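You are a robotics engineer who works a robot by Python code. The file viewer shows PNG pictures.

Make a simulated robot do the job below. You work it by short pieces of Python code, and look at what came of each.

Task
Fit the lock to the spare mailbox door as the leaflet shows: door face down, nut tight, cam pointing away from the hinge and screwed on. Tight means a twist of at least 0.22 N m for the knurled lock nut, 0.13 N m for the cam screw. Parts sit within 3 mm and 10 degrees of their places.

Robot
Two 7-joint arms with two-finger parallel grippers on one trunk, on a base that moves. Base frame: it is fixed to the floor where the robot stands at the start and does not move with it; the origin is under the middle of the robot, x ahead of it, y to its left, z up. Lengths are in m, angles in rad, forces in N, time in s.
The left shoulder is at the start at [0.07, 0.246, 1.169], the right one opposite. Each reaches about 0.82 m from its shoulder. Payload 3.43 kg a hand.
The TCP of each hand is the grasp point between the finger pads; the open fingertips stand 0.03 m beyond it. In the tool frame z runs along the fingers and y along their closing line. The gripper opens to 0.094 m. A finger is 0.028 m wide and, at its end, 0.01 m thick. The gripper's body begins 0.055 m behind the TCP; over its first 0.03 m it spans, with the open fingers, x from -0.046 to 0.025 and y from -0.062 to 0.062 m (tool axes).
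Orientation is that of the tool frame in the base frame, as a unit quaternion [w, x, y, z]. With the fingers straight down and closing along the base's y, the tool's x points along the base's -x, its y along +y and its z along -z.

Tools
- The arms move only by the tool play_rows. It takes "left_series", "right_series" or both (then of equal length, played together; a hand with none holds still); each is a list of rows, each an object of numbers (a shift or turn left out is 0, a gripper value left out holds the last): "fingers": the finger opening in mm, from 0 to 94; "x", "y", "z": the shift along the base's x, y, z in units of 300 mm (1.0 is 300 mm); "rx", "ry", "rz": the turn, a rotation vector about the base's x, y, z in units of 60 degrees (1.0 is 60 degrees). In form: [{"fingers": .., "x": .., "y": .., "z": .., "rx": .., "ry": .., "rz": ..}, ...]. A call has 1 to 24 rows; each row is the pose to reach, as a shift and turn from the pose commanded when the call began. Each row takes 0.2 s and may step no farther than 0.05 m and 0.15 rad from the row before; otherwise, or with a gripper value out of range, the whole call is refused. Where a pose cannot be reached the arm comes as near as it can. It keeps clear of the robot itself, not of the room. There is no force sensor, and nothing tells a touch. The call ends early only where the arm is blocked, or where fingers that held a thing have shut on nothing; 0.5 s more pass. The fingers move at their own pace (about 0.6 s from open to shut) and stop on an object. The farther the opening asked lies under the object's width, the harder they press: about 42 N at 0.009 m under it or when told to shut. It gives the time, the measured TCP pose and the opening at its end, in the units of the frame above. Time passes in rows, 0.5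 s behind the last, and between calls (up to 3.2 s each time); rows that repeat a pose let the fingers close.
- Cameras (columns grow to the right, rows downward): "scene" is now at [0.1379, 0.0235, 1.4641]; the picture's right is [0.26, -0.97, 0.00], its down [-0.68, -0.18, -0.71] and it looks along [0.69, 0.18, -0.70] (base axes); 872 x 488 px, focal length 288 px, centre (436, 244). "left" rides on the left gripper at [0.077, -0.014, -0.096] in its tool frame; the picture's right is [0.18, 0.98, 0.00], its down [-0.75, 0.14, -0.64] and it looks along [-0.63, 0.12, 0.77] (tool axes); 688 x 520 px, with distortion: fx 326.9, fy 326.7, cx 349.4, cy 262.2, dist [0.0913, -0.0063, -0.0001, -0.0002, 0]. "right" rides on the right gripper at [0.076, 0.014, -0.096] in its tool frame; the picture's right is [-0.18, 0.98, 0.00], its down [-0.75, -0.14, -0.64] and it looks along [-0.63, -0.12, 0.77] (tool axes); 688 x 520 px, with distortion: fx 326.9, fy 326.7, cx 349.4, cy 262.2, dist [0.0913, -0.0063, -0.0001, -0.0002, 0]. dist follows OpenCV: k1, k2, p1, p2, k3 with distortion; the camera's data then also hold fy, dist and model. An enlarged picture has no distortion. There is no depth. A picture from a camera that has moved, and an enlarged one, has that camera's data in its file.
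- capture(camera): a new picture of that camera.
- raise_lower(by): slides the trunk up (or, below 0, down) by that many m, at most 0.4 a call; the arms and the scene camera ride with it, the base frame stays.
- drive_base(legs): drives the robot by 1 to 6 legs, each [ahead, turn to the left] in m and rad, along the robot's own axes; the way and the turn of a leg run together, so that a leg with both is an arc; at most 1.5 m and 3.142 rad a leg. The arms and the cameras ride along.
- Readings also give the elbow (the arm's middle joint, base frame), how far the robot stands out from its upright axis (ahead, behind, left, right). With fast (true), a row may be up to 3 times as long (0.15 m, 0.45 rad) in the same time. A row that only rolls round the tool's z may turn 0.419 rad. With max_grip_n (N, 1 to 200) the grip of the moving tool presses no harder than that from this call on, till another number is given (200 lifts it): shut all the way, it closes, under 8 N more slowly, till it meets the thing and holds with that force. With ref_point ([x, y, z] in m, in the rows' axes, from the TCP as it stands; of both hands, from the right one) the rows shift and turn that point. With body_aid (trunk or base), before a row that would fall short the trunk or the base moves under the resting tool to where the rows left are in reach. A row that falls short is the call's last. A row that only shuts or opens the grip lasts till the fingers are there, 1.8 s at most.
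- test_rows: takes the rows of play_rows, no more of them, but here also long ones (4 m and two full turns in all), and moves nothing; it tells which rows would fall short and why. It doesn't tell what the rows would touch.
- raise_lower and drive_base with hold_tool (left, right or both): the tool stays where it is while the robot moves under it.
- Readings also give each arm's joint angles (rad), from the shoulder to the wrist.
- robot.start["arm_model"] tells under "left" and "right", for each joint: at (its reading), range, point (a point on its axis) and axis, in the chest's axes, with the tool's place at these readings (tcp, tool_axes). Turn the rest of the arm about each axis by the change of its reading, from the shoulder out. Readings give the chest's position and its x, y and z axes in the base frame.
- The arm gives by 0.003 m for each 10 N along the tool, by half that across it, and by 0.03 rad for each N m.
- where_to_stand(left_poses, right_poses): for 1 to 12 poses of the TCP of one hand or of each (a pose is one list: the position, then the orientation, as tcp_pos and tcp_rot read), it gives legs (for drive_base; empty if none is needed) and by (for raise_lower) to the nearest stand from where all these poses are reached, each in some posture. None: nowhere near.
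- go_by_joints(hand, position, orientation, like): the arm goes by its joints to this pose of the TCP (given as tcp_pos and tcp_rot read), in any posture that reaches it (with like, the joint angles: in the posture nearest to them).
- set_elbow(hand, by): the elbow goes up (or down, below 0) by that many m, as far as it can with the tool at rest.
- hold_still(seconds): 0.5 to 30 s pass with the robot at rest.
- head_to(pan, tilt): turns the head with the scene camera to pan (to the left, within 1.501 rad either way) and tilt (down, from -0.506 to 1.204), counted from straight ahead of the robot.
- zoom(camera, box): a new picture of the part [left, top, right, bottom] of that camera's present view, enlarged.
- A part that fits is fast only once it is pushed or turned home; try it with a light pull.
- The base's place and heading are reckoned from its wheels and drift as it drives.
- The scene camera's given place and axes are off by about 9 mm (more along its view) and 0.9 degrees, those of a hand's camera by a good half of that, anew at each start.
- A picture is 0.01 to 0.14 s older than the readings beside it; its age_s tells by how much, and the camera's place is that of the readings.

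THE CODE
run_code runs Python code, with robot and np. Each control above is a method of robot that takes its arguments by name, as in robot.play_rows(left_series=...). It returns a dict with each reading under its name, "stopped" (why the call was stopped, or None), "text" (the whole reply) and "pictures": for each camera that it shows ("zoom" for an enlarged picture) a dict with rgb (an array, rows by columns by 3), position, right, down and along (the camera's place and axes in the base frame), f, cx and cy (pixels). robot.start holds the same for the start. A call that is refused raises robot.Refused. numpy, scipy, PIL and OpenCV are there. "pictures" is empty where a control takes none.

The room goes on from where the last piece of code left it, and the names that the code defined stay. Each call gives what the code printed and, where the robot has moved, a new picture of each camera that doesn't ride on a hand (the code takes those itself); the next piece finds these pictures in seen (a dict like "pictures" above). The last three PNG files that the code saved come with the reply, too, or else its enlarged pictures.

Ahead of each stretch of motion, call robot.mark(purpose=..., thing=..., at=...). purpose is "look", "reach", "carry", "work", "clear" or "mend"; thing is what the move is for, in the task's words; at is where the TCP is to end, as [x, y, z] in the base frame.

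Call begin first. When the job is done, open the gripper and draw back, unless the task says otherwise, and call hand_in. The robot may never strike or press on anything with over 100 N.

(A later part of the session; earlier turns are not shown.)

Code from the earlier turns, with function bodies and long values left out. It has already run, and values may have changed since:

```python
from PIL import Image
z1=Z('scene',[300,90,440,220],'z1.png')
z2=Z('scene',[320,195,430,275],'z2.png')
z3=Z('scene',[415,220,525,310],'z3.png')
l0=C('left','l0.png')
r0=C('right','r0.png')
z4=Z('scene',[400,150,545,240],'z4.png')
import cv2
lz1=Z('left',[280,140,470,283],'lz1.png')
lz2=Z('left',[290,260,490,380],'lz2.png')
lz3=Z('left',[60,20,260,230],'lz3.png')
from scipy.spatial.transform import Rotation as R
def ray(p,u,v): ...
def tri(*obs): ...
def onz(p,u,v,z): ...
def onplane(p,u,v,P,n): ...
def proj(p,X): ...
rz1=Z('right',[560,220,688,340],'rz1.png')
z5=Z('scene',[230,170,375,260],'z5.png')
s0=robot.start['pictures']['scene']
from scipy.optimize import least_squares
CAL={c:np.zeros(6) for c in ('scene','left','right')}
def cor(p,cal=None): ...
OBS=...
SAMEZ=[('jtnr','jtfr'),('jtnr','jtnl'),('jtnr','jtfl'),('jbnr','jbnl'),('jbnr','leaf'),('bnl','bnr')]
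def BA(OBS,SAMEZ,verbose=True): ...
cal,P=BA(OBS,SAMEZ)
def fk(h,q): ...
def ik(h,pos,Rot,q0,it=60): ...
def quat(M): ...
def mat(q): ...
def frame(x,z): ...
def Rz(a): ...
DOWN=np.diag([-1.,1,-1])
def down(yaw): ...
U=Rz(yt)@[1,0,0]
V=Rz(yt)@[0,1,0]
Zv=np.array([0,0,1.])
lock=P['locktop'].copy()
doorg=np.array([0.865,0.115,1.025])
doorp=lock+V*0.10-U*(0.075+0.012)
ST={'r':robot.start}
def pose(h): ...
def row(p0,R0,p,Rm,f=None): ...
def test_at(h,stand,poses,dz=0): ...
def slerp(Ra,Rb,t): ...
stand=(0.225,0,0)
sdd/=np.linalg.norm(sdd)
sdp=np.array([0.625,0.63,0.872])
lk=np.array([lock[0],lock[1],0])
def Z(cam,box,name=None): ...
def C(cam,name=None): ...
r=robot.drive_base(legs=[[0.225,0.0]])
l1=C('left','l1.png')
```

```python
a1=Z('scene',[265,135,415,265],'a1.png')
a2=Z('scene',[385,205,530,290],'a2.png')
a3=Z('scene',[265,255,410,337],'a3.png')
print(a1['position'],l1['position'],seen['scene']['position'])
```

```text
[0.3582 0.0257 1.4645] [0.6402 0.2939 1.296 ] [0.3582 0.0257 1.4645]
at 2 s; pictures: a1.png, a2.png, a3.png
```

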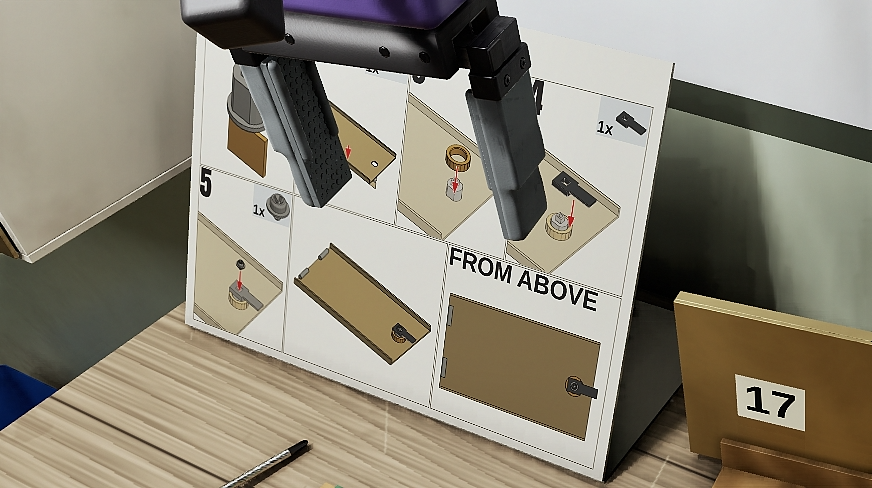

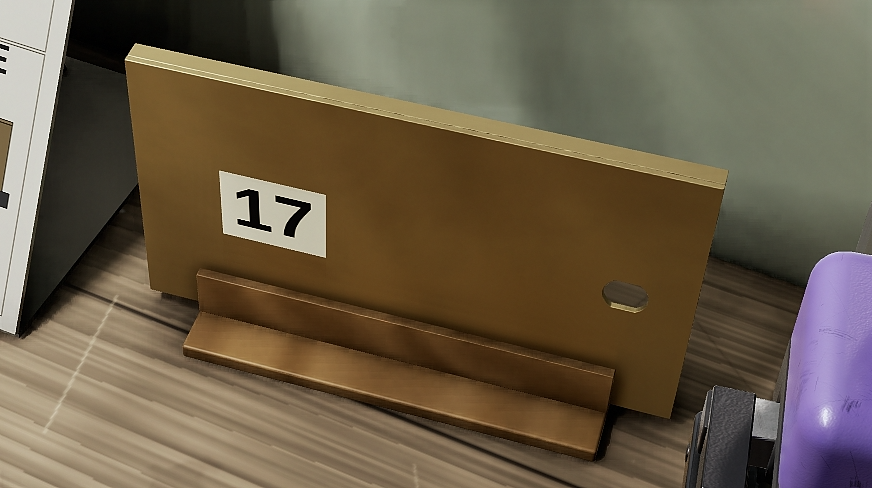

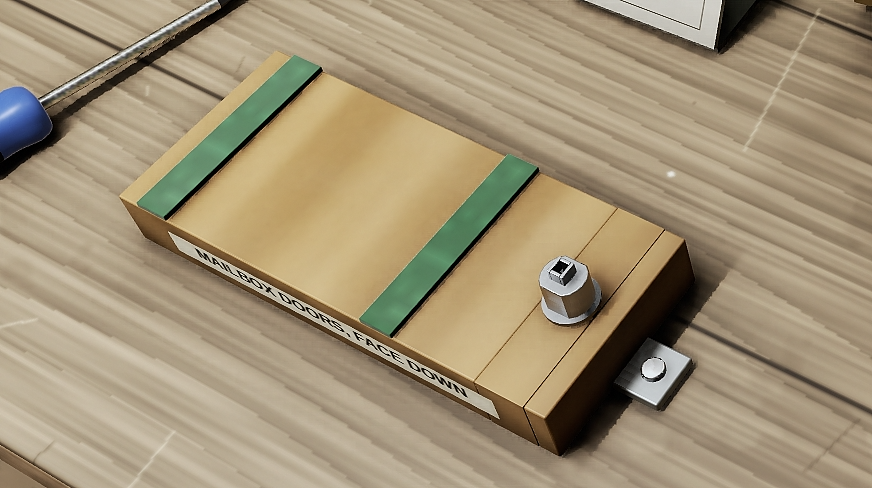

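```python
b1=Z('left',[0,90,180,226],'b1.png')
b2=Z('left',[180,130,350,258],'b2.png')
b3=Z('left',[290,210,610,380],'b3.png')
```

```text
at 2 s; pictures: b1.png, b2.png, b3.png
```

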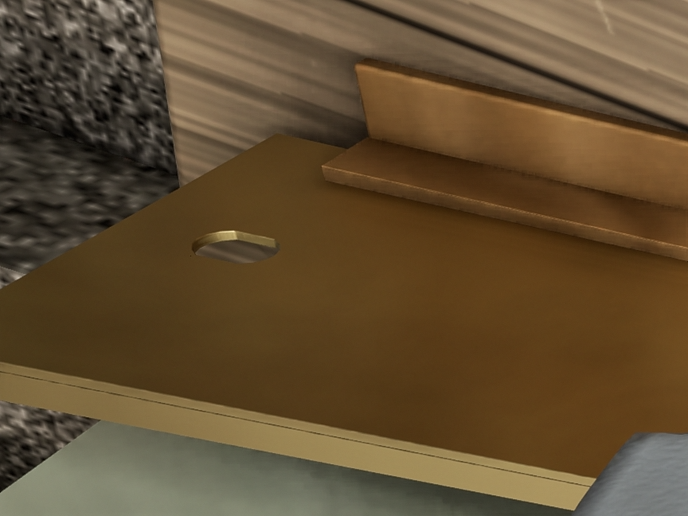

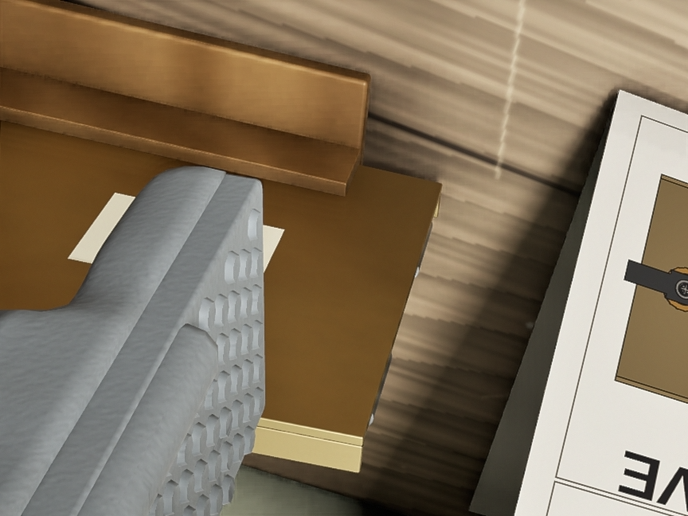

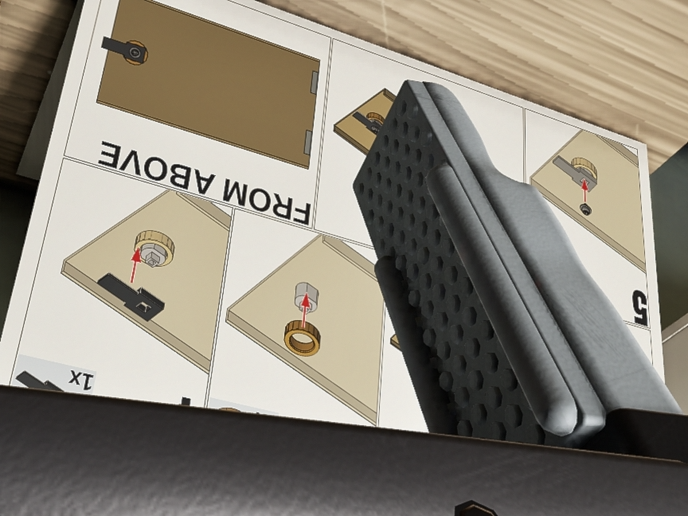

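```python
a4=Z('scene',[370,290,510,405],'a4.png')
c1=Z('right',[430,5,600,150],'c1.png')
b4=Z('left',[300,0,570,175],'b4.png')
```

```text
at 2 s; pictures: a4.png, c1.png, b4.png
```

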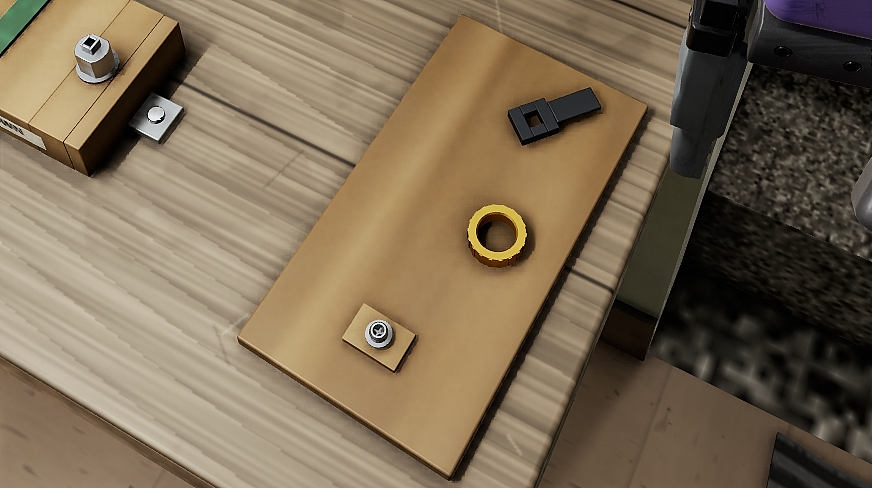

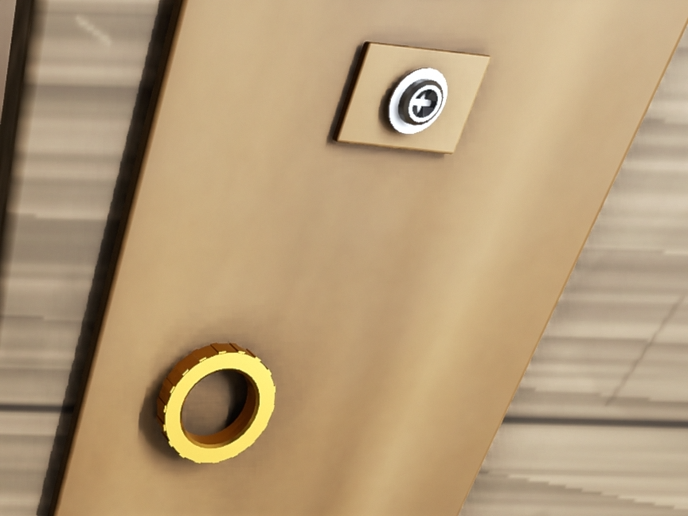

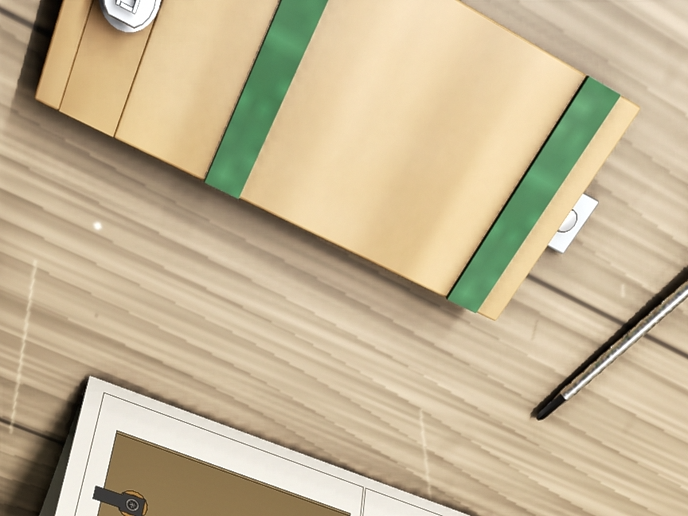

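```python
for p,rr in ((l0,robot.start),(l1,ST['r'])):
    M=mat(rr['left_tcp_rot']);print(M.T@(p['position']-rr['left_tcp_pos']),M.T@p['along'],M.T@p['right'])
for p in (z1,z2,z3,z4,z5,s0,l0,lz1,lz2,lz3,r0,rz1): p['ep']=0
def key(p): return (p['cam'],)+tuple(np.round(p['position'],4))+tuple(np.round(p['along'],3))
def add(n,*o): OBS.setdefault(n,[]).extend(o)
add('locktop',(a3,561.5,266));add('jtnr',(a3,547,419));add('jtfr',(a3,686,240),(b4,36,98));add('jtnl',(a3,120,196),(b4,640,108));add('jtfl',(a3,277,49),(b4,495,321))
add('jbnr',(a3,560,456));add('jbnl',(a3,144,236));add('bnl',(a4,236,337));add('bnr',(a4,451,476))
add('screw',(a4,378.5,330),(c1,425,102.5));add('nut',(a4,497,232),(c1,219.5,407));add('camhole',(a4,533,118))
add('leaf',(a3,715,49),(b4,89,376),(b2,618,90))
add('dot',(z2,615.5,204.5),(lz1,134,365),(a3,670.5,174),(b4,97.5,226))
add('dTL',(z4,193,99),(a2,125,59),(b2,362,437));add('dTLb',(z4,198,91),(a2,135,43),(b2,360,472))
add('dTR',(z4,665,180),(a2,725,189));add('dTRb',(z4,666,170),(a2,728,170))
add('dBL',(z4,199,312),(a2,150,289),(b2,441,184));add('dBR',(z4,620,395),(a2,670,418),(b1,276,134))
add('dhole',(z4,584,285.5),(a2,625,296.5),(b1,236,247))
add('rackL',(z4,240,292),(a2,196,275),(b2,349,183));add('rackR',(z4,573,357),(a2,613,377),(b1,322,166))
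add('sdtip',(z5,650,196),(b4,538,419))
add('g1',(a3,538,169),(b4,238,199),(z2,511,184));add('g2',(a3,509,154),(b4,206,181),(z2,486,175))
OBS.pop('tnr',None)
SAMEZ.append(('jbnr','dot'))
from scipy.sparse import lil_matrix
def cor2(p,cal,ds,ep):
    q=cor(p,cal);d=ds.get(key(p))
    if d is not None:
        Rm=R.from_rotvec(d[3:]).as_matrix();q['position']=q['position']+d[:3]
        for k in ('right','down','along'):q[k]=Rm@q[k]
    if p.get('ep')==0:
        Rm=Rz(ep[2]);q['position']=Rm@q['position']+[ep[0],ep[1],0]
        for k in ('right','down','along'):q[k]=Rm@q[k]
    return q
DS={};EP=np.zeros(3)
def K(p): return cor2(p,CAL,DS,EP)
def BA(verbose=True):
    global EP
    names=[n for n in OBS if len(OBS[n])>1];cams=list(CAL)
    pics={id(o[0]):o[0] for n in names for o in OBS[n]}
    keys=sorted({key(p) for p in pics.values()})
    n0=21+6*len(keys)
    x0=np.concatenate([CAL[c] for c in cams]+[EP]+[DS.get(k,np.zeros(6)) for k in keys]+[tri(*[(K(o[0]),o[1],o[2]) for o in OBS[n]])[0] for n in names])
    def un(x): return {c:x[6*i:6*i+6] for i,c in enumerate(cams)},{k:x[21+6*i:27+6*i] for i,k in enumerate(keys)},x[18:21],{n:x[n0+3*i:n0+3+3*i] for i,n in enumerate(names)}
    def f(x):
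        cal,ds,ep,P=un(x);Q={i:cor2(p,cal,ds,ep) for i,p in pics.items()}
        r=[]
        for n in names:
            for o in OBS[n]: r+=list((proj(Q[id(o[0])],P[n])[0]-o[1:3])/1.2)
        for c in cams: r+=list(cal[c]/((1 if c=='scene' else .55)*np.array([.005,.005,.012,.009,.009,.009])))
        for k in keys: r+=list(ds[k]/np.array([.0008]*3+[.0025]*3))
        r+=list(ep/[.005,.003,.01])
        for a,b in SAMEZ: r.append((P[a][2]-P[b][2])/0.0003)
        return np.array(r)
    s=least_squares(f,x0,x_scale=0.001,loss='soft_l1',max_nfev=30)
    cal,ds,ep,P_=un(s.x);CAL.update(cal);DS.update(ds);EP=ep;P.update(P_)
    if verbose:
        print(cal,ep);
        for k in keys: print(k[:4],ds[k])
        for n in names: print(n,P[n],[round(float(np.linalg.norm(proj(K(o[0]),P[n])[0]-o[1:3])),1) for o in OBS[n]])
BA()
```

```text
[ 0.0761 -0.0121 -0.0975] [-0.6322  0.1175  0.7658] [0.1848 0.9827 0.0017]
[ 0.0756 -0.0106 -0.0975] [-0.631   0.1188  0.7666] [ 0.1843  0.9829 -0.0006]
{'scene': array([ 0.0032,  0.0012, -0.0194, -0.0191, -0.007 ,  0.0031]), 'left': array([-0.0004, -0.0005,  0.0005, -0.0015, -0.0019, -0.0017]), 'right': array([0.0018, 0.0004, 0.0002, 0.0031, 0.0004, 0.0025])} [-0.0033 -0.0003  0.0038]
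('left', np.float64(0.4218), np.float64(0.2899), np.float64(1.2939)) [-0.0001  0.0001  0.0002  0.0002  0.0001  0.    ]
('left', np.float64(0.6402), np.float64(0.2939), np.float64(1.296)) [ 0.0001 -0.0001 -0.0003 -0.0008 -0.0006 -0.    ]
('right', np.float64(0.2755), np.float64(-0.0533), np.float64(1.2216)) [ 0.      0.0001 -0.0001  0.0002  0.0008 -0.0003]
('right', np.float64(0.4966), np.float64(-0.0499), np.float64(1.2228)) [ 0.      0.0001  0.0001  0.0004 -0.0002 -0.0001]
('scene', np.float64(0.1379), np.float64(0.0235), np.float64(1.4641)) [ 0.     -0.0002 -0.      0.0015  0.0006 -0.0003]
('scene', np.float64(0.3582), np.float64(0.0257), np.float64(1.4645)) [-0.0001  0.0001  0.     -0.0011  0.0001  0.0004]
locktop [0.6581 0.2955 0.9107] [1.3, 0.7, 0.5, 0.9]
jtnr [0.6091 0.2832 0.8848] [0.4, 0.5, 1.1, 1.2]
jtfr [0.698  0.2648 0.8847] [0.6, 1.2, 1.2, 0.3]
jtnl [0.6549 0.5039 0.8848] [0.6, 1.5, 0.7, 1.0]
jtfl [0.7447 0.4857 0.8849] [2.8, 0.7, 0.2, 0.6]
jbnr [0.609  0.2834 0.8559] [1.4, 0.4, 1.5, 1.2]
jbnl [0.6547 0.5045 0.8559] [1.2, 0.5, 0.3]
bnl [0.548  0.1722 0.8601] [0.4, 1.7, 3.1, 1.6]
bnr [0.5153 0.0545 0.8602] [0.6, 0.2, 0.2]
screw [0.5649 0.1038 0.8733] [0.5, 0.6, 0.2, 0.2]
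nut [0.6294 0.0599 0.8717] [0.2, 0.5, 0.8, 0.2]
camhole [0.7012 0.0554 0.8675] [0.3, 1.4, 0.6]
leaf [0.8186 0.3051 0.8561] [1.0, 1.3, 2.5, 0.6, 1.2]
dot [0.7462 0.2974 0.8559] [1.0, 0.4, 0.7, 1.4]
dTL [0.8597 0.2497 1.0125] [1.3, 0.2, 0.5]
dTLb [0.8721 0.2497 1.0114] [1.0, 0.3, 0.3]
dTR [ 0.8462 -0.0109  1.0126] [0.2, 0.2]
dTRb [ 0.8621 -0.0111  1.0085] [0.2, 0.1]
dBL [0.8602 0.2498 0.8627] [0.9, 0.8, 1.1]
dBR [ 0.847  -0.0113  0.8628] [1.8, 0.8, 0.1]
dhole [0.8482 0.0197 0.9372] [0.9, 0.3, 0.6]
rackL [0.8534 0.2223 0.8878] [1.6, 0.2, 0.8]
rackR [0.8424 0.0184 0.8891] [0.6, 0.4, 0.2]
sdtip [0.7941 0.5432 0.8599] [0.5, 0.4]
g1 [0.7215 0.3453 0.8762] [2.8, 24.0, 6.9]
g2 [0.7095 0.3475 0.898 ] [1.9, 24.4, 3.8]
at 2 s; pictures: none, as the robot has not moved
```

```python
OBS['g1'][1]=(b4,206,181);OBS['g2'][1]=(b4,238,199)
CMD={'left':(np.array([0.717,0.3045,1.198]),DOWN.copy()),'right':(np.array([0.574,-0.065,1.126]),DOWN.copy())}
CMD['left']=(CMD['left'][0],down(0.005));CMD['right']=(CMD['right'][0],down(0.006))
LOG=[]
def interp(h,wps,v=0.04,w=0.13,start=None):
    # wps: list of (pos,Rot[,fingers]); returns dense poses
    p0,R0=start or CMD[h];out=[]
    for wp in wps:
        p1=np.array(wp[0],float);R1=wp[1];f=wp[2] if len(wp)>2 else None
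        vv=wp[3] if len(wp)>3 else v
        n=max(1,int(np.ceil(max(np.linalg.norm(p1-p0)/vv,R.from_matrix(R1@R0.T).magnitude()/w)-1e-9)))
        for i in range(1,n+1): out.append((p0+(p1-p0)*i/n,slerp(R0,R1,i/n),f))
        p0,R0=p1,R1
    return out
def rows_of(h,poses):
    p0,R0=CMD[h];return [row(p0,R0,*q) for q in poses]
def report(h):
    r=ST['r'];p,M=pose(h);c,Mc=CMD[h]
    print(h,'t',r['time_s'],'stop',r['stopped'],'tcp',p,'err mm',np.round((p-c)*1e3,1),'mrad',np.round(R.from_matrix(M@Mc.T).as_rotvec()*1e3,1),'gap',r[h+'_finger_gap'],'q',r[h+'_joint angles'],'chest',r['chest position'])
def play(h,poses,**kw):
    assert len(poses)<=24,len(poses)
    r=robot.play_rows(**{h+'_series':rows_of(h,poses)},**kw);ST['r']=r
    CMD[h]=(np.array(poses[-1][0],float),poses[-1][1])
    LOG.append((h,CMD[h],r));report(h)
    if r['stopped']: print(r['text'])
    return r
def test(h,poses): return robot.test_rows(**{h+'_series':rows_of(h,poses)})['text']
dv=(P['dTL']+P['dBL']-P['dTR']-P['dBR']);dv[2]=0;dv/=np.linalg.norm(dv);dn=np.cross(dv,Zv)
dc=(P['dTL']+P['dTR'])/2+dn*0.006
doorg=dc+dv*0.003+[0,0,0.012];Rdg=frame(dv,-Zv)
print(dv,dn,doorg)
p0,R0=CMD['left'];pre=doorg+[0,0,0.04]
ts=np.linspace(0,1,15)[1:]
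ps=[]
for t in ts:
    s=np.sin(t*np.pi/2);p=p0+(pre-p0)*s;p[2]=p0[2]+(pre[2]-p0[2])*(1-np.cos(t*np.pi/2))
    ps.append((p,slerp(R0,Rdg,min(1,t*1.15)),50))
tt=test('left',ps);print(tt)
if 'every row' in tt:
    robot.mark(purpose='reach',thing='spare mailbox door',at=doorg.tolist())
    r=play('left',ps);print(r['pictures'].keys())
    l2=C('left','l2.png');a5=Z('scene',[265,135,415,265],'a5.png')
```

```text
[0.0511 0.9987 0.    ] [ 0.9987 -0.0511  0.    ] [0.8591 0.1221 1.0246]
every row is in reach
left t 5.1 stop None tcp [0.8629 0.1254 1.0627] err mm [ 3.8  3.3 -1.9] mrad [-2.8  2.9  0.3] gap 0.0505 q [2.192, -0.106, 0.264, 0.894, 0.304, -1.555, -0.89] chest [0.2242, 0.0016, 1.1685]
dict_keys([])
at 5 s; pictures: scene, l2.png, a5.png
```

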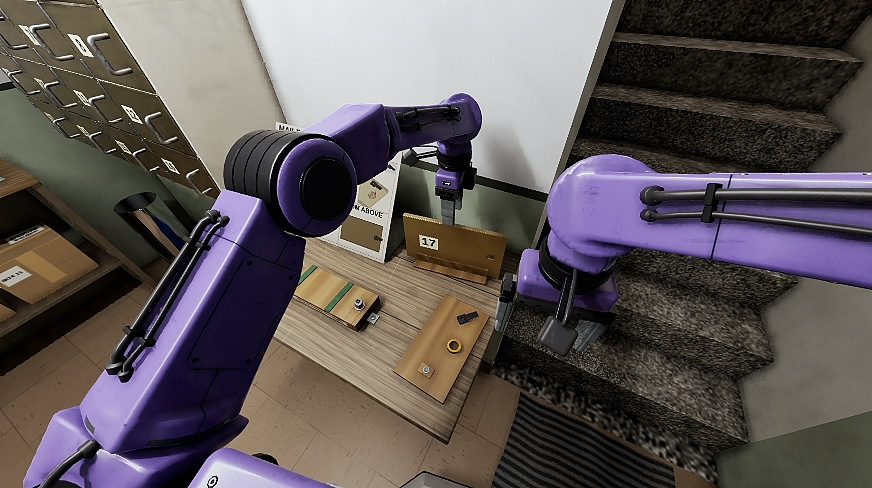

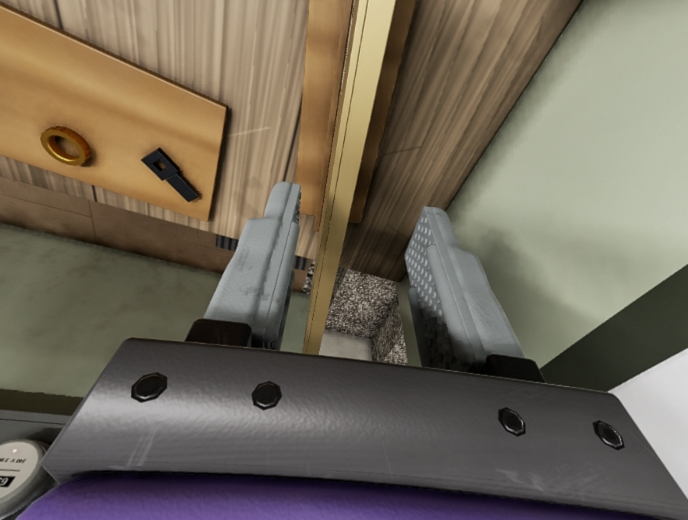

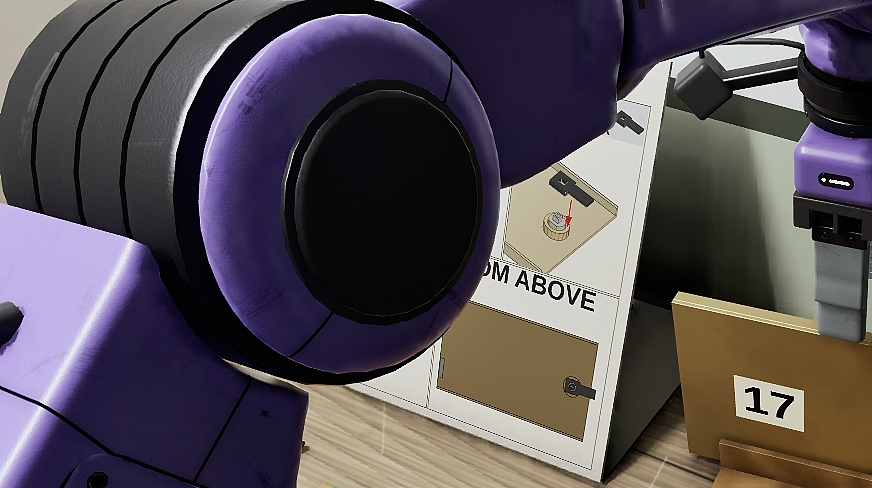

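```python
b5=Z('left',[255,130,455,281],'b5.png')
a6=Z('scene',[390,175,535,257],'a6.png')
b6=Z('left',[20,80,240,246],'b6.png')
for p,rr in ((l0,robot.start),(l2,ST['r'])):
    M=mat(rr['left_tcp_rot']);print(M.T@(p['position']-rr['left_tcp_pos']),M.T@p['along'],M.T@p['right'])
print(ST['r']['text']);print(a6['position'],a6['along'],a3['along'])
print(fk('left',ST['r']['left_joint angles'])[:2])
```

```text
[ 0.0761 -0.0121 -0.0975] [-0.6322  0.1175  0.7658] [0.1848 0.9827 0.0017]
[ 0.0786 -0.014  -0.0964] [-0.6309  0.119   0.7667] [ 0.1845  0.9828 -0.0006]
time_s: 5.1
left_tcp_pos: [0.8629, 0.1254, 1.0627]
left_tcp_rot: [0.0, 0.725, 0.689, -0.002]
left_finger_gap: 0.0505
left_joint angles: [2.192, -0.106, 0.264, 0.894, 0.304, -1.555, -0.89]
left_elbow: [0.5404, 0.2111, 1.3118]
right_tcp_pos: [0.5782, -0.0646, 1.1263]
right_tcp_rot: [0.0, -0.004, 1.0, 0.0]
right_finger_gap: 0.0941
right_joint angles: [2.96, 0.239, 0.721, 2.096, 0.019, -1.283, 1.22]
right_elbow: [0.3705, -0.295, 1.4448]
left joints allow a turn about the tool's z of: [2.618, -2.967]
trunk travel left (down, up): [-0.749, 0.091]
robot x, y, heading: [0.2216, -0.0024, 0.004]
stands out: [0.699, 0.272, 0.309, 0.366]
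chest position: [0.2242, 0.0016, 1.1685]
chest axes: [[1.0, 0.0064, -0.0002], [-0.0064, 1.0, -0.0001], [0.0002, 0.0001, 1.0]]
head pan, tilt: [0.262, 0.778]
[0.3625 0.0258 1.464 ] [ 0.687   0.1884 -0.7018] [ 0.6891  0.1887 -0.6997]
(array([ 0.6384,  0.1196, -0.1054]), array([[ 0.0571,  0.9984, -0.0014],
       [ 0.9984, -0.0571, -0.005 ],
       [-0.005 , -0.0011, -1.    ]]))
at 5 s; pictures: b5.png, a6.png, b6.png
```

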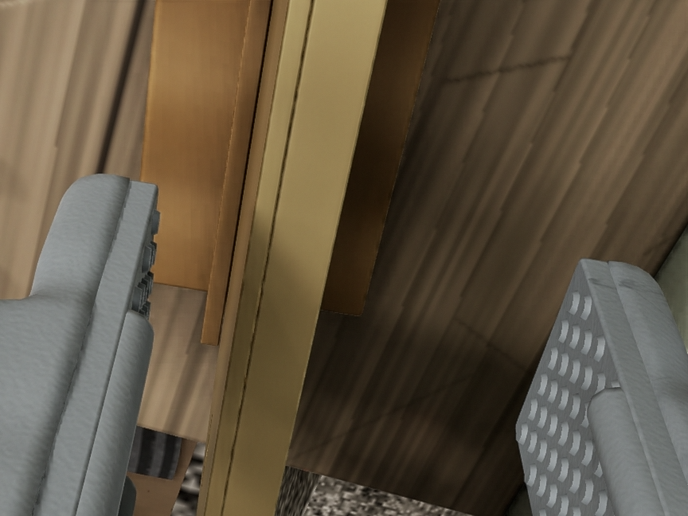

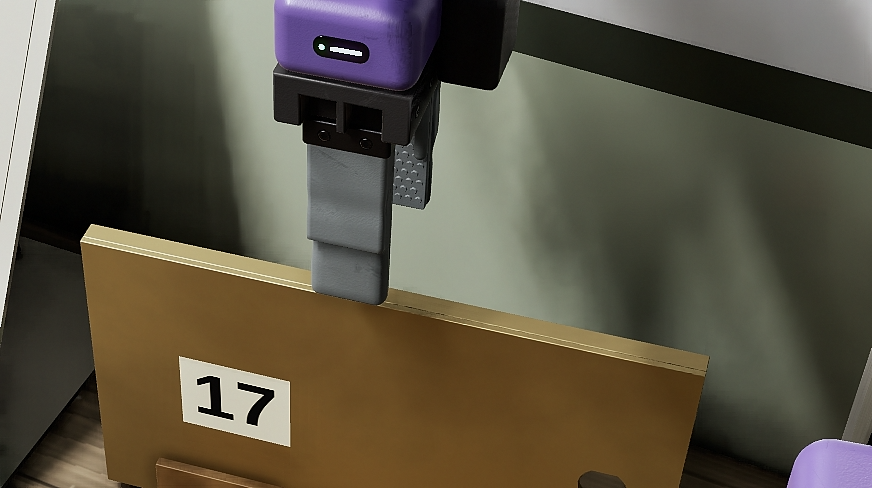

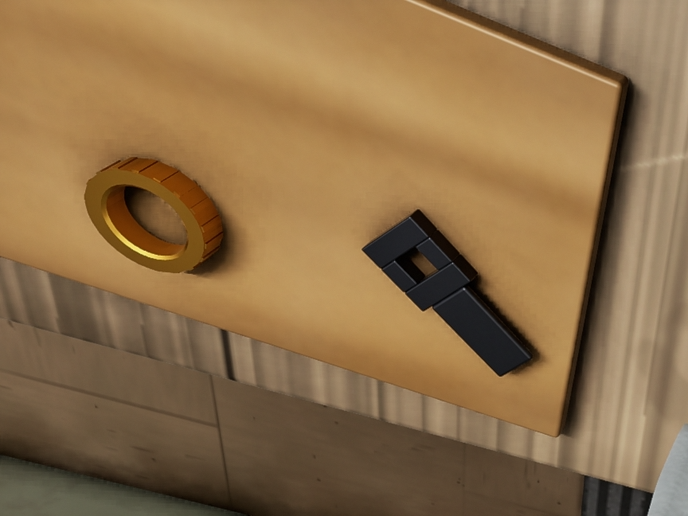

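```python
MOUNT={'left':np.array([0.077,-0.014,-0.096]),'right':np.array([0.076,0.014,-0.096])}
def fkw(h,r=None):
    r=r or ST['r'];p,M,_,_=fk(h,r[h+'_joint angles']);A=np.array(r['chest axes']).T
    return A@p+r['chest position'],A@M
add('nut',(b6,145,220));add('camhole',(b6,413,266));add('dTL',(a6,81,240));add('dTLb',(a6,91,224));add('dTR',(a6,705,376));add('dTRb',(a6,709,356))
add('bfl',(b6,624,82),(a4,462,14),(z3,397,75));add('bfr',(b6,558,437),(a4,648,105),(z3,599,153))
add('rackR',(b5,202,343))
SAMEZ+= [('bnl','bfl'),('bnl','bfr'),('dTL','dTLb'),('dTR','dTRb')]
BA()
q=K(b5);tp,tM=pose('left')
for uv in ((158,185),(582,260)): print('tip',tM.T@(onz(q,*uv,tp[2]-0.03)-tp))
for uv in ((291,0),(388,0),(208,515),(277,515)): X=onz(q,*uv,P['dTL'][2]);print('edge',tM.T@(X-tp),X)
```

```text
{'scene': array([ 0.0027,  0.0006, -0.0179, -0.0206, -0.0065,  0.0029]), 'left': array([-0.0018, -0.0014, -0.0002, -0.0002, -0.0016, -0.0019]), 'right': array([ 0.0022,  0.0006, -0.0009,  0.0034,  0.0003,  0.0027])} [-0.002   0.0001  0.0033]
('left', np.float64(0.4218), np.float64(0.2899), np.float64(1.2939)) [-0.0002  0.0002  0.0005  0.     -0.0002 -0.0003]
('left', np.float64(0.6402), np.float64(0.2939), np.float64(1.296)) [ 0.0002 -0.0003 -0.0003 -0.0006 -0.0006  0.0003]
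('left', np.float64(0.8532), np.float64(0.2049), np.float64(1.1589)) [-0.      0.     -0.0002  0.0006 -0.0001  0.0001]
('right', np.float64(0.2755), np.float64(-0.0533), np.float64(1.2216)) [ 0.      0.     -0.0001  0.      0.0009 -0.0002]
('right', np.float64(0.4966), np.float64(-0.0499), np.float64(1.2228)) [ 0.      0.0001  0.0001  0.0005 -0.0002 -0.0002]
('scene', np.float64(0.1379), np.float64(0.0235), np.float64(1.4641)) [ 0.0001 -0.0002  0.      0.0017  0.0004 -0.0003]
('scene', np.float64(0.3582), np.float64(0.0257), np.float64(1.4645)) [-0.0001  0.0002 -0.     -0.0007  0.0001  0.0001]
('scene', np.float64(0.3625), np.float64(0.0258), np.float64(1.464)) [-0.0001 -0.      0.     -0.0005  0.0002  0.0004]
locktop [0.6565 0.2939 0.9134] [1.5, 0.7, 0.4, 1.0]
jtnr [0.6079 0.2817 0.8877] [0.3, 0.6, 1.1, 0.9]
jtfr [0.6962 0.2634 0.8876] [0.7, 1.2, 1.1, 0.4]
jtnl [0.6533 0.5008 0.8877] [0.7, 1.4, 1.0, 0.8]
jtfl [0.7425 0.4826 0.8878] [2.8, 0.7, 0.3, 0.6]
jbnr [0.6078 0.2819 0.859 ] [1.5, 0.3, 1.3, 1.1]
jbnl [0.6532 0.5014 0.859 ] [1.3, 0.5, 0.3]
bnl [0.5469 0.1716 0.8639] [0.8, 1.9, 3.6, 1.3]
bnr [0.5145 0.0548 0.8639] [0.4, 0.1, 0.5]
screw [0.564  0.1036 0.8764] [0.6, 0.6, 0.4, 0.3]
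nut [0.6282 0.06   0.8742] [0.4, 0.7, 0.7, 0.3, 0.3]
camhole [0.6983 0.0554 0.8719] [0.3, 2.1, 1.0, 0.8]
leaf [0.8158 0.3034 0.8592] [0.8, 1.2, 2.4, 0.5, 1.1]
dot [0.744  0.2957 0.8589] [1.1, 0.4, 0.6, 1.6]
dTL [0.8574 0.2485 1.0137] [1.5, 0.3, 0.7, 0.5]
dTLb [0.8689 0.2484 1.0136] [1.2, 0.5, 0.3, 0.4]
dTR [ 0.8458 -0.0104  1.0123] [1.0, 0.2, 0.6]
dTRb [ 0.857  -0.0105  1.0123] [1.0, 0.3, 0.3]
dBL [0.8574 0.2485 0.8653] [0.9, 0.8, 1.0]
dBR [ 0.8444 -0.0109  0.8653] [1.8, 0.8, 0.1]
dhole [0.8457 0.02   0.9393] [1.0, 0.3, 0.6]
rackL [0.8506 0.2212 0.8903] [1.6, 0.2, 0.8]
rackR [0.8399 0.0186 0.8913] [0.6, 0.3, 0.3, 0.3]
sdtip [0.7914 0.5397 0.8629] [0.6, 0.5]
g1 [0.7113 0.3366 0.8909] [1.2, 0.5, 1.2]
g2 [0.7152 0.3518 0.8907] [0.8, 0.3, 0.5]
bfl [0.7611 0.112  0.8639] [0.3, 1.1, 0.4]
bfr [ 0.7286 -0.005   0.8641] [0.4, 0.1, 1.1]
tip [ 0.0137 -0.0244  0.03  ]
tip [0.0134 0.0294 0.0299]
edge [ 0.032  -0.0116  0.0489] [0.8528 0.1579 1.0137]
edge [0.0343 0.0003 0.0489] [0.8648 0.1595 1.0137]
edge [-0.0577 -0.0112  0.0492] [0.8486 0.0682 1.0137]
edge [-0.0554  0.0006  0.0492] [0.8606 0.0699 1.0137]
at 5 s; pictures: none, as the robot has not moved
```

```python
def orth(M):
    U_,_,Vt=np.linalg.svd(M);return U_@Vt
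al=np.array([-0.6314,0.1185,0.7664]);rt=np.array([0.1845,0.9828,0.0])
MROT={'left':orth(np.stack([rt,np.cross(al,rt),al],1))}
al=al*[1,-1,1];rt=rt*[-1,1,1];MROT['right']=orth(np.stack([rt,np.cross(al,rt),al],1))
def T(p,cal=None):
    # picture with camera given in the tool frame
    q=dict(p);q['position']=MOUNT[p['cam']];q['right'],q['down'],q['along']=MROT[p['cam']].T
    return cor(q,cal)
def tcp_of(p):
    M=orth(np.stack([p['right'],p['down'],p['along']],1))@MROT[p['cam']].T
    return np.array(p['position'])-M@MOUNT[p['cam']],M
def crop(p,pts,name,rad=20,sc=8):
    ims=[]
    for pp,(u,v) in zip(p,pts):
        M=np.array([[sc,0,rad*sc-u*sc],[0,sc,rad*sc-v*sc]],float)
        im=cv2.warpAffine(np.ascontiguousarray(pp['rgb']),M,(2*rad*sc,2*rad*sc),flags=cv2.INTER_CUBIC)
        cv2.circle(im,(rad*sc,rad*sc),3,(255,0,0),-1);ims.append(im)
    while len(ims)%3: ims.append(ims[0]*0)
    Image.fromarray(np.vstack([np.hstack(ims[i:i+3]) for i in range(0,len(ims),3)])).save(name)
crop([l0]*3+[b5]*3+[r0]*3,[(245,175),(473,215),(449,263),(158,185),(582,260),(516,430),(221,203),(450,163),(247,252)],'cr.png')
```

```text
at 5 s; pictures: cr.png
```

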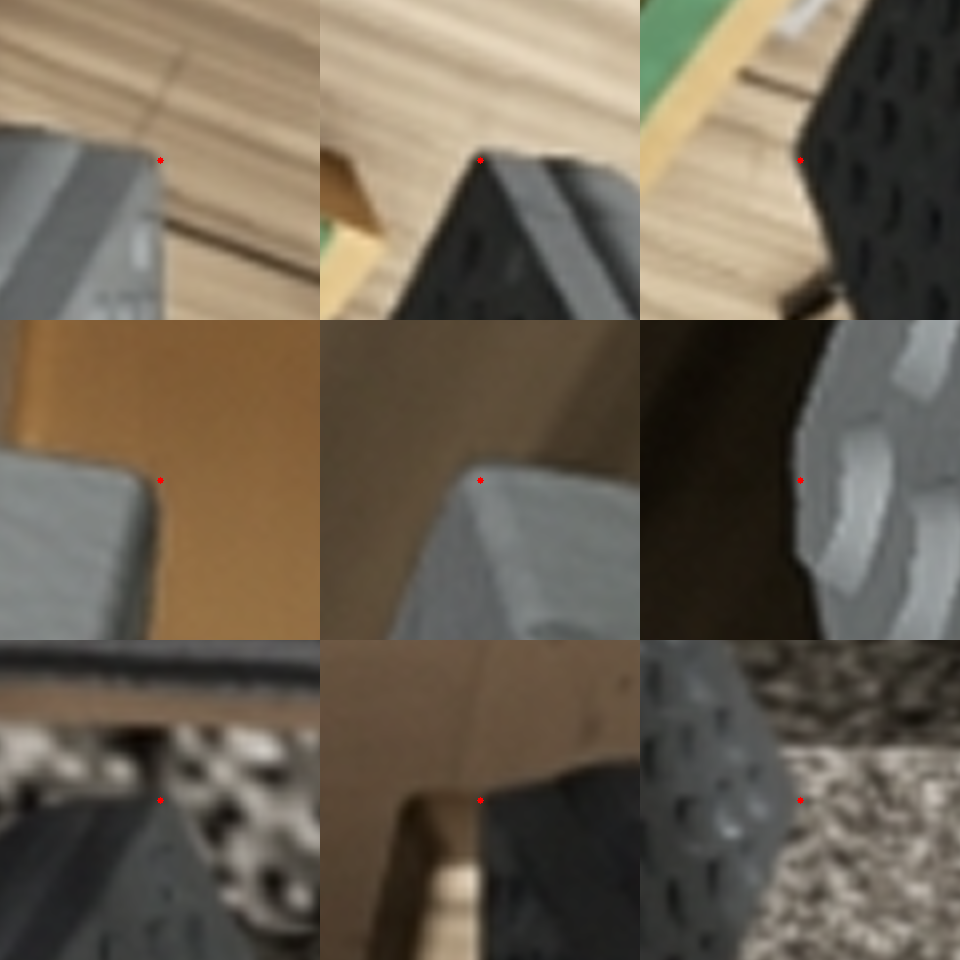

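```python
FOBS=[(l0,245,174.3,1,-1,.0939,.5),(l0,473,213.5,1,1,.0939,.5),(l0,448,262.5,-1,1,.0939,.7),
(b5,157.5,184,1,-1,.0503,1.2),(b5,581,257.5,1,1,.0503,1.2),(b5,514.5,431,-1,1,.0503,2.5),
(r0,221,201.5,1,-1,.094,.7),(r0,450,162.5,1,1,.094,.5),(r0,246.5,251,-1,-1,.094,.8)]
FP=np.array([0.0135,0.001,0.03])
def BA(verbose=True):
    global EP,FP
    names=[n for n in OBS if len(OBS[n])>1];cams=list(CAL)
    pics={id(o[0]):o[0] for n in names for o in OBS[n]}
    keys=sorted({key(p) for p in pics.values()})
    n0=24+6*len(keys)
    x0=np.concatenate([CAL[c] for c in cams]+[EP,FP]+[DS.get(k,np.zeros(6)) for k in keys]+[tri(*[(K(o[0]),o[1],o[2]) for o in OBS[n]])[0] for n in names])
    def un(x): return {c:x[6*i:6*i+6] for i,c in enumerate(cams)},{k:x[24+6*i:30+6*i] for i,k in enumerate(keys)},x[18:21],x[21:24],{n:x[n0+3*i:n0+3+3*i] for i,n in enumerate(names)}
    def fres(cal,fp): return [(proj(T(p,cal),[sx*fp[0],sy*(g/2+fp[1]),fp[2]])[0]-[u,v])/s for p,u,v,sx,sy,g,s in FOBS]
    def f(x):
        cal,ds,ep,fp,P=un(x);Q={i:cor2(p,cal,ds,ep) for i,p in pics.items()}
        r=[]
        for n in names:
            for o in OBS[n]: r+=list((proj(Q[id(o[0])],P[n])[0]-o[1:3])/1.2)
        for c in cams: r+=list(cal[c]/((1 if c=='scene' else .55)*np.array([.005,.005,.012,.009,.009,.009])))
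        for k in keys: r+=list(ds[k]/np.array([.0006]*3+[.0015]*3))
        r+=list(ep/[.005,.003,.01]);r+=list((fp-[.014,.001,.03])/[.001,.001,.0005]);r+=list(np.ravel(fres(cal,fp)))
        for a,b in SAMEZ: r.append((P[a][2]-P[b][2])/0.0003)
        return np.array(r)
    s=least_squares(f,x0,x_scale=0.001,loss='soft_l1',max_nfev=25)
    cal,ds,EP,FP,P_=un(s.x);CAL.update(cal);DS.update(ds);P.update(P_)
    print(cal,EP,FP,np.round(np.ravel(fres(cal,FP)),1))
    if verbose:
        for k in keys: print(k[0],np.array(k[1:4]),ds[k])
        for n in names: print(n,P[n],[round(float(np.linalg.norm(proj(K(o[0]),P[n])[0]-o[1:3])),1) for o in OBS[n]])
SAMEZ.append(('dTL','dTR'))
BA()
q=K(b5);tp,tM=tcp_of(b5);print(tp,pose('left')[0],fkw('left')[0])
for uv in ((157.5,184),(581,257.5)): print('tip',tM.T@(onz(q,*uv,tp[2]-0.03)-tp))
for uv in ((291,0),(388,0),(208,515),(277,515)): X=onz(q,*uv,P['dTL'][2]);print('edge',tM.T@(X-tp),X)
s1=dict(seen['scene']);s1['cam']='scene'
for pp,uv in ((a4,(0,357)),(a4,(205,487)),(a3,(0,443)),(a3,(62,487)),(z5,(101,305)),(z2,(0,356)),(z2,(285,487))):
    X=onz(K(pp),*uv,P['jbnr'][2]);print('table edge',X,X@U,X@V)
print(P['locktop']@U,P['locktop']@V,P['jtnr']@U,P['jtnl']@U,P['jtfr']@U,P['jtfl']@U)
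```

```text
{'scene': array([ 0.0038,  0.002 , -0.0119, -0.0202, -0.0093,  0.0016]), 'left': array([-0.0038, -0.0039,  0.0016, -0.0013,  0.0006, -0.0036]), 'right': array([ 0.0055,  0.0007,  0.0012,  0.0019, -0.0009, -0.002 ])} [ 0.     -0.      0.0031] [0.0139 0.001  0.03  ] [-0.2  0.1  0.1  0.7  0.  -0.1  0.  -0.  -0.1 -0.2  0.1 -0.8  0.2  0.1
 -0.1 -0.5  0.1  1.2]
left [0.4218 0.2899 1.2939] [-0.0001  0.0002  0.0003  0.0002 -0.      0.0002]
left [0.6402 0.2939 1.296 ] [ 0.0001 -0.     -0.0003 -0.     -0.0002  0.0002]
left [0.8532 0.2049 1.1589] [-0.0001 -0.0001  0.0001 -0.0002  0.0002 -0.0001]
right [ 0.2755 -0.0533  1.2216] [ 0.     -0.     -0.0001 -0.0001  0.0003 -0.0004]
right [ 0.4966 -0.0499  1.2228] [ 0.      0.      0.0001  0.0001 -0.     -0.0001]
scene [0.1379 0.0235 1.4641] [ 0.0001 -0.0001  0.0001  0.001   0.     -0.0002]
scene [0.3582 0.0257 1.4645] [-0.      0.0001 -0.0001 -0.0006  0.      0.0002]
scene [0.3625 0.0258 1.464 ] [-0.0001 -0.     -0.     -0.0002  0.0002  0.0001]
locktop [0.6562 0.2926 0.9142] [1.5, 0.8, 0.7, 1.2]
jtnr [0.6081 0.2804 0.8887] [0.3, 0.6, 1.1, 1.0]
jtfr [0.6956 0.2626 0.8886] [0.7, 1.3, 1.1, 0.4]
jtnl [0.6526 0.4975 0.8887] [0.7, 1.4, 1.1, 0.9]
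jtfl [0.741  0.4798 0.8888] [2.9, 0.6, 0.4, 0.7]
jbnr [0.608  0.2806 0.8602] [1.6, 0.3, 1.6, 1.2]
jbnl [0.6525 0.4983 0.8602] [1.3, 0.6, 0.3]
bnl [0.5481 0.1712 0.8648] [0.7, 1.9, 3.2, 1.3]
bnr [0.5163 0.0555 0.8648] [0.4, 0.1, 0.5]
screw [0.5652 0.1039 0.8771] [0.7, 0.6, 0.4, 0.3]
nut [0.6291 0.061  0.8748] [0.4, 1.0, 0.5, 0.4, 0.4]
camhole [0.6984 0.0566 0.8727] [0.2, 2.1, 0.8, 0.8]
leaf [0.814  0.3025 0.8604] [0.8, 1.3, 2.4, 0.6, 1.2]
dot [0.7429 0.2947 0.8601] [1.1, 0.3, 0.6, 1.5]
dTL [0.8552 0.2481 1.0135] [1.5, 0.3, 0.7, 0.5]
dTLb [0.8666 0.248  1.0134] [1.3, 0.5, 0.3, 0.4]
dTR [ 0.8426 -0.0082  1.0134] [0.6, 0.2, 0.6]
dTRb [ 0.8537 -0.0082  1.0134] [1.4, 0.4, 0.3]
dBL [0.8553 0.2483 0.8665] [0.8, 0.9, 1.1]
dBR [ 0.8431 -0.0086  0.8663] [2.0, 0.8, 0.1]
dhole [0.8442 0.0219 0.9395] [0.8, 0.3, 0.6]
rackL [0.8486 0.2212 0.8913] [1.6, 0.1, 0.8]
rackR [0.8386 0.0205 0.8921] [0.8, 0.3, 0.3, 0.2]
sdtip [0.7893 0.5366 0.864 ] [0.7, 0.6]
g1 [0.7104 0.3351 0.8919] [1.2, 0.5, 1.1]
g2 [0.7142 0.3501 0.8916] [0.7, 0.3, 0.5]
bfl [0.7604 0.1127 0.8648] [0.3, 1.0, 0.5]
bfr [ 0.7285 -0.0031  0.8649] [0.4, 0.1, 1.2]
[0.863  0.1271 1.063 ] [0.8629 0.1254 1.0627] [0.8618 0.1253 1.063 ]
tip [ 0.0137 -0.0262  0.03  ]
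tip [0.0137 0.0261 0.0299]
edge [ 0.0311 -0.0137  0.0495] [0.8508 0.1588 1.0135]
edge [ 0.0334 -0.002   0.0495] [0.8626 0.1604 1.0135]
edge [-0.0573 -0.0131  0.0497] [0.8469 0.0704 1.0135]
edge [-0.055  -0.0014  0.0497] [0.8587 0.0721 1.0135]
table edge [0.5098 0.28   0.8602] 0.4417194530703017 0.3783270749187192
table edge [0.4833 0.1617 0.8602] 0.44005407051552703 0.25713332011388684
table edge [0.5545 0.4931 0.8602] 0.4419255778321062 0.5961125134423485
table edge [0.5454 0.4581 0.8602] 0.4401540656435795 0.55990217096817
table edge [0.6182 0.802  0.8602] 0.4411065332977077 0.9114442577322535
table edge [0.5674 0.5407 0.8602] 0.4448552761190634 0.6452721028551585
table edge [0.5312 0.3734 0.8602] 0.4436480192159675 0.47412235421295995
0.5824487061028044 0.4206415375165863 0.5379443551454006 0.5370309836836881 0.6272049862638978 0.6271734805336623
at 5 s; pictures: none, as the robot has not moved
```

```python
X,e=tri((K(a6),273,120),(K(l2),128,338));print(tM.T@(X-tp),e)
for uv in ((128,338),(612,391),(40,465)):
    for xx in (0.02,0.025): print(onplane(T(l2),*uv,[xx,0,0],[1,0,0]))
crop([a3,z2,lz1,a4,a6,l2],[(30,462),(140,420),(665,15),(100,420),(273,120),(128,338)],'cr.png',rad=25,sc=6)
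a7=Z('scene',[385,125,530,230],'a7.png')
```

```text
[ 0.0242 -0.0469 -0.0558] [0.0003, 0.0003]
[ 0.02   -0.0488 -0.0531]
[ 0.025  -0.0462 -0.0564]
[ 0.02    0.0512 -0.0524]
[ 0.025   0.0453 -0.0558]
[ 0.02   -0.049  -0.0733]
[ 0.025  -0.0464 -0.075 ]
at 5 s; pictures: cr.png, a7.png
```

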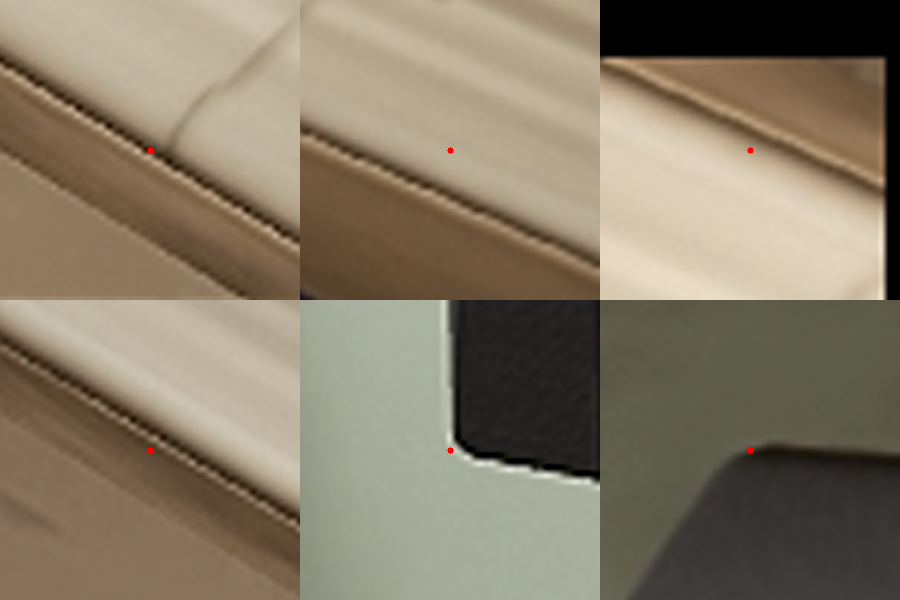

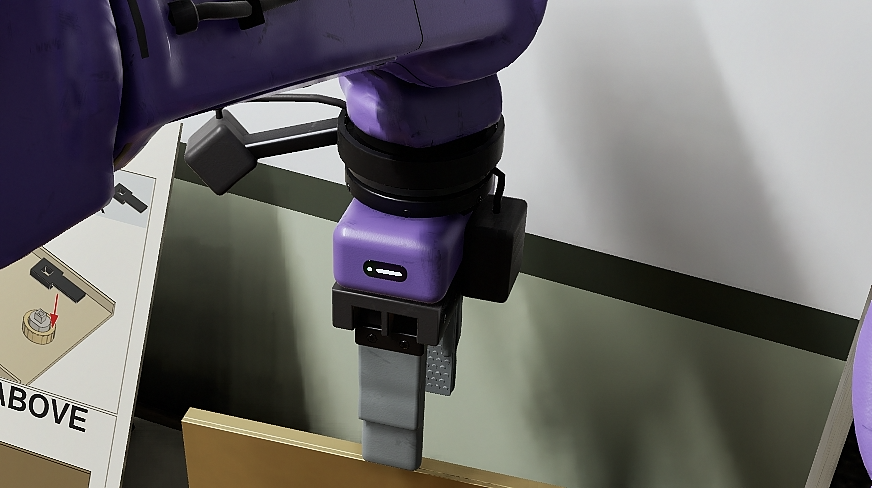

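```python
CMD['left']=tcp_of(b5);CMD['right']=tcp_of(C('right'))
dv=Rz(-0.047)@np.array([0,1.,0]);dn=np.cross(dv,Zv)
doorg=np.array([0.8549,0.122,1.0215]);Rdg=frame(dv,-Zv)
ps=[(doorg+[0.001,0.001,0.025],Rdg,50),(doorg+[0,0,0.009],Rdg,50),(doorg,Rdg,50),(doorg,Rdg,50),(doorg,Rdg,0)]
robot.mark(purpose='reach',thing='spare mailbox door',at=doorg.tolist())
r=play('left',ps)
b7=Z('left',[255,130,455,281],'b7.png');print(tcp_of(b7)[0])
a8=Z('scene',[380,185,535,290],'a8.png')
```

```text
left t 6.7 stop None tcp [0.8551 0.1189 1.0217] err mm [ 0.2 -3.1  0.2] mrad [-1.4  1.4 -3.9] gap 0.0117 q [2.175, -0.119, 0.251, 0.99, 0.255, -1.412, -0.927] chest [0.2241, 0.0013, 1.1684]
[0.8552 0.121  1.0226]
at 7 s; pictures: scene, b7.png, a8.png
```

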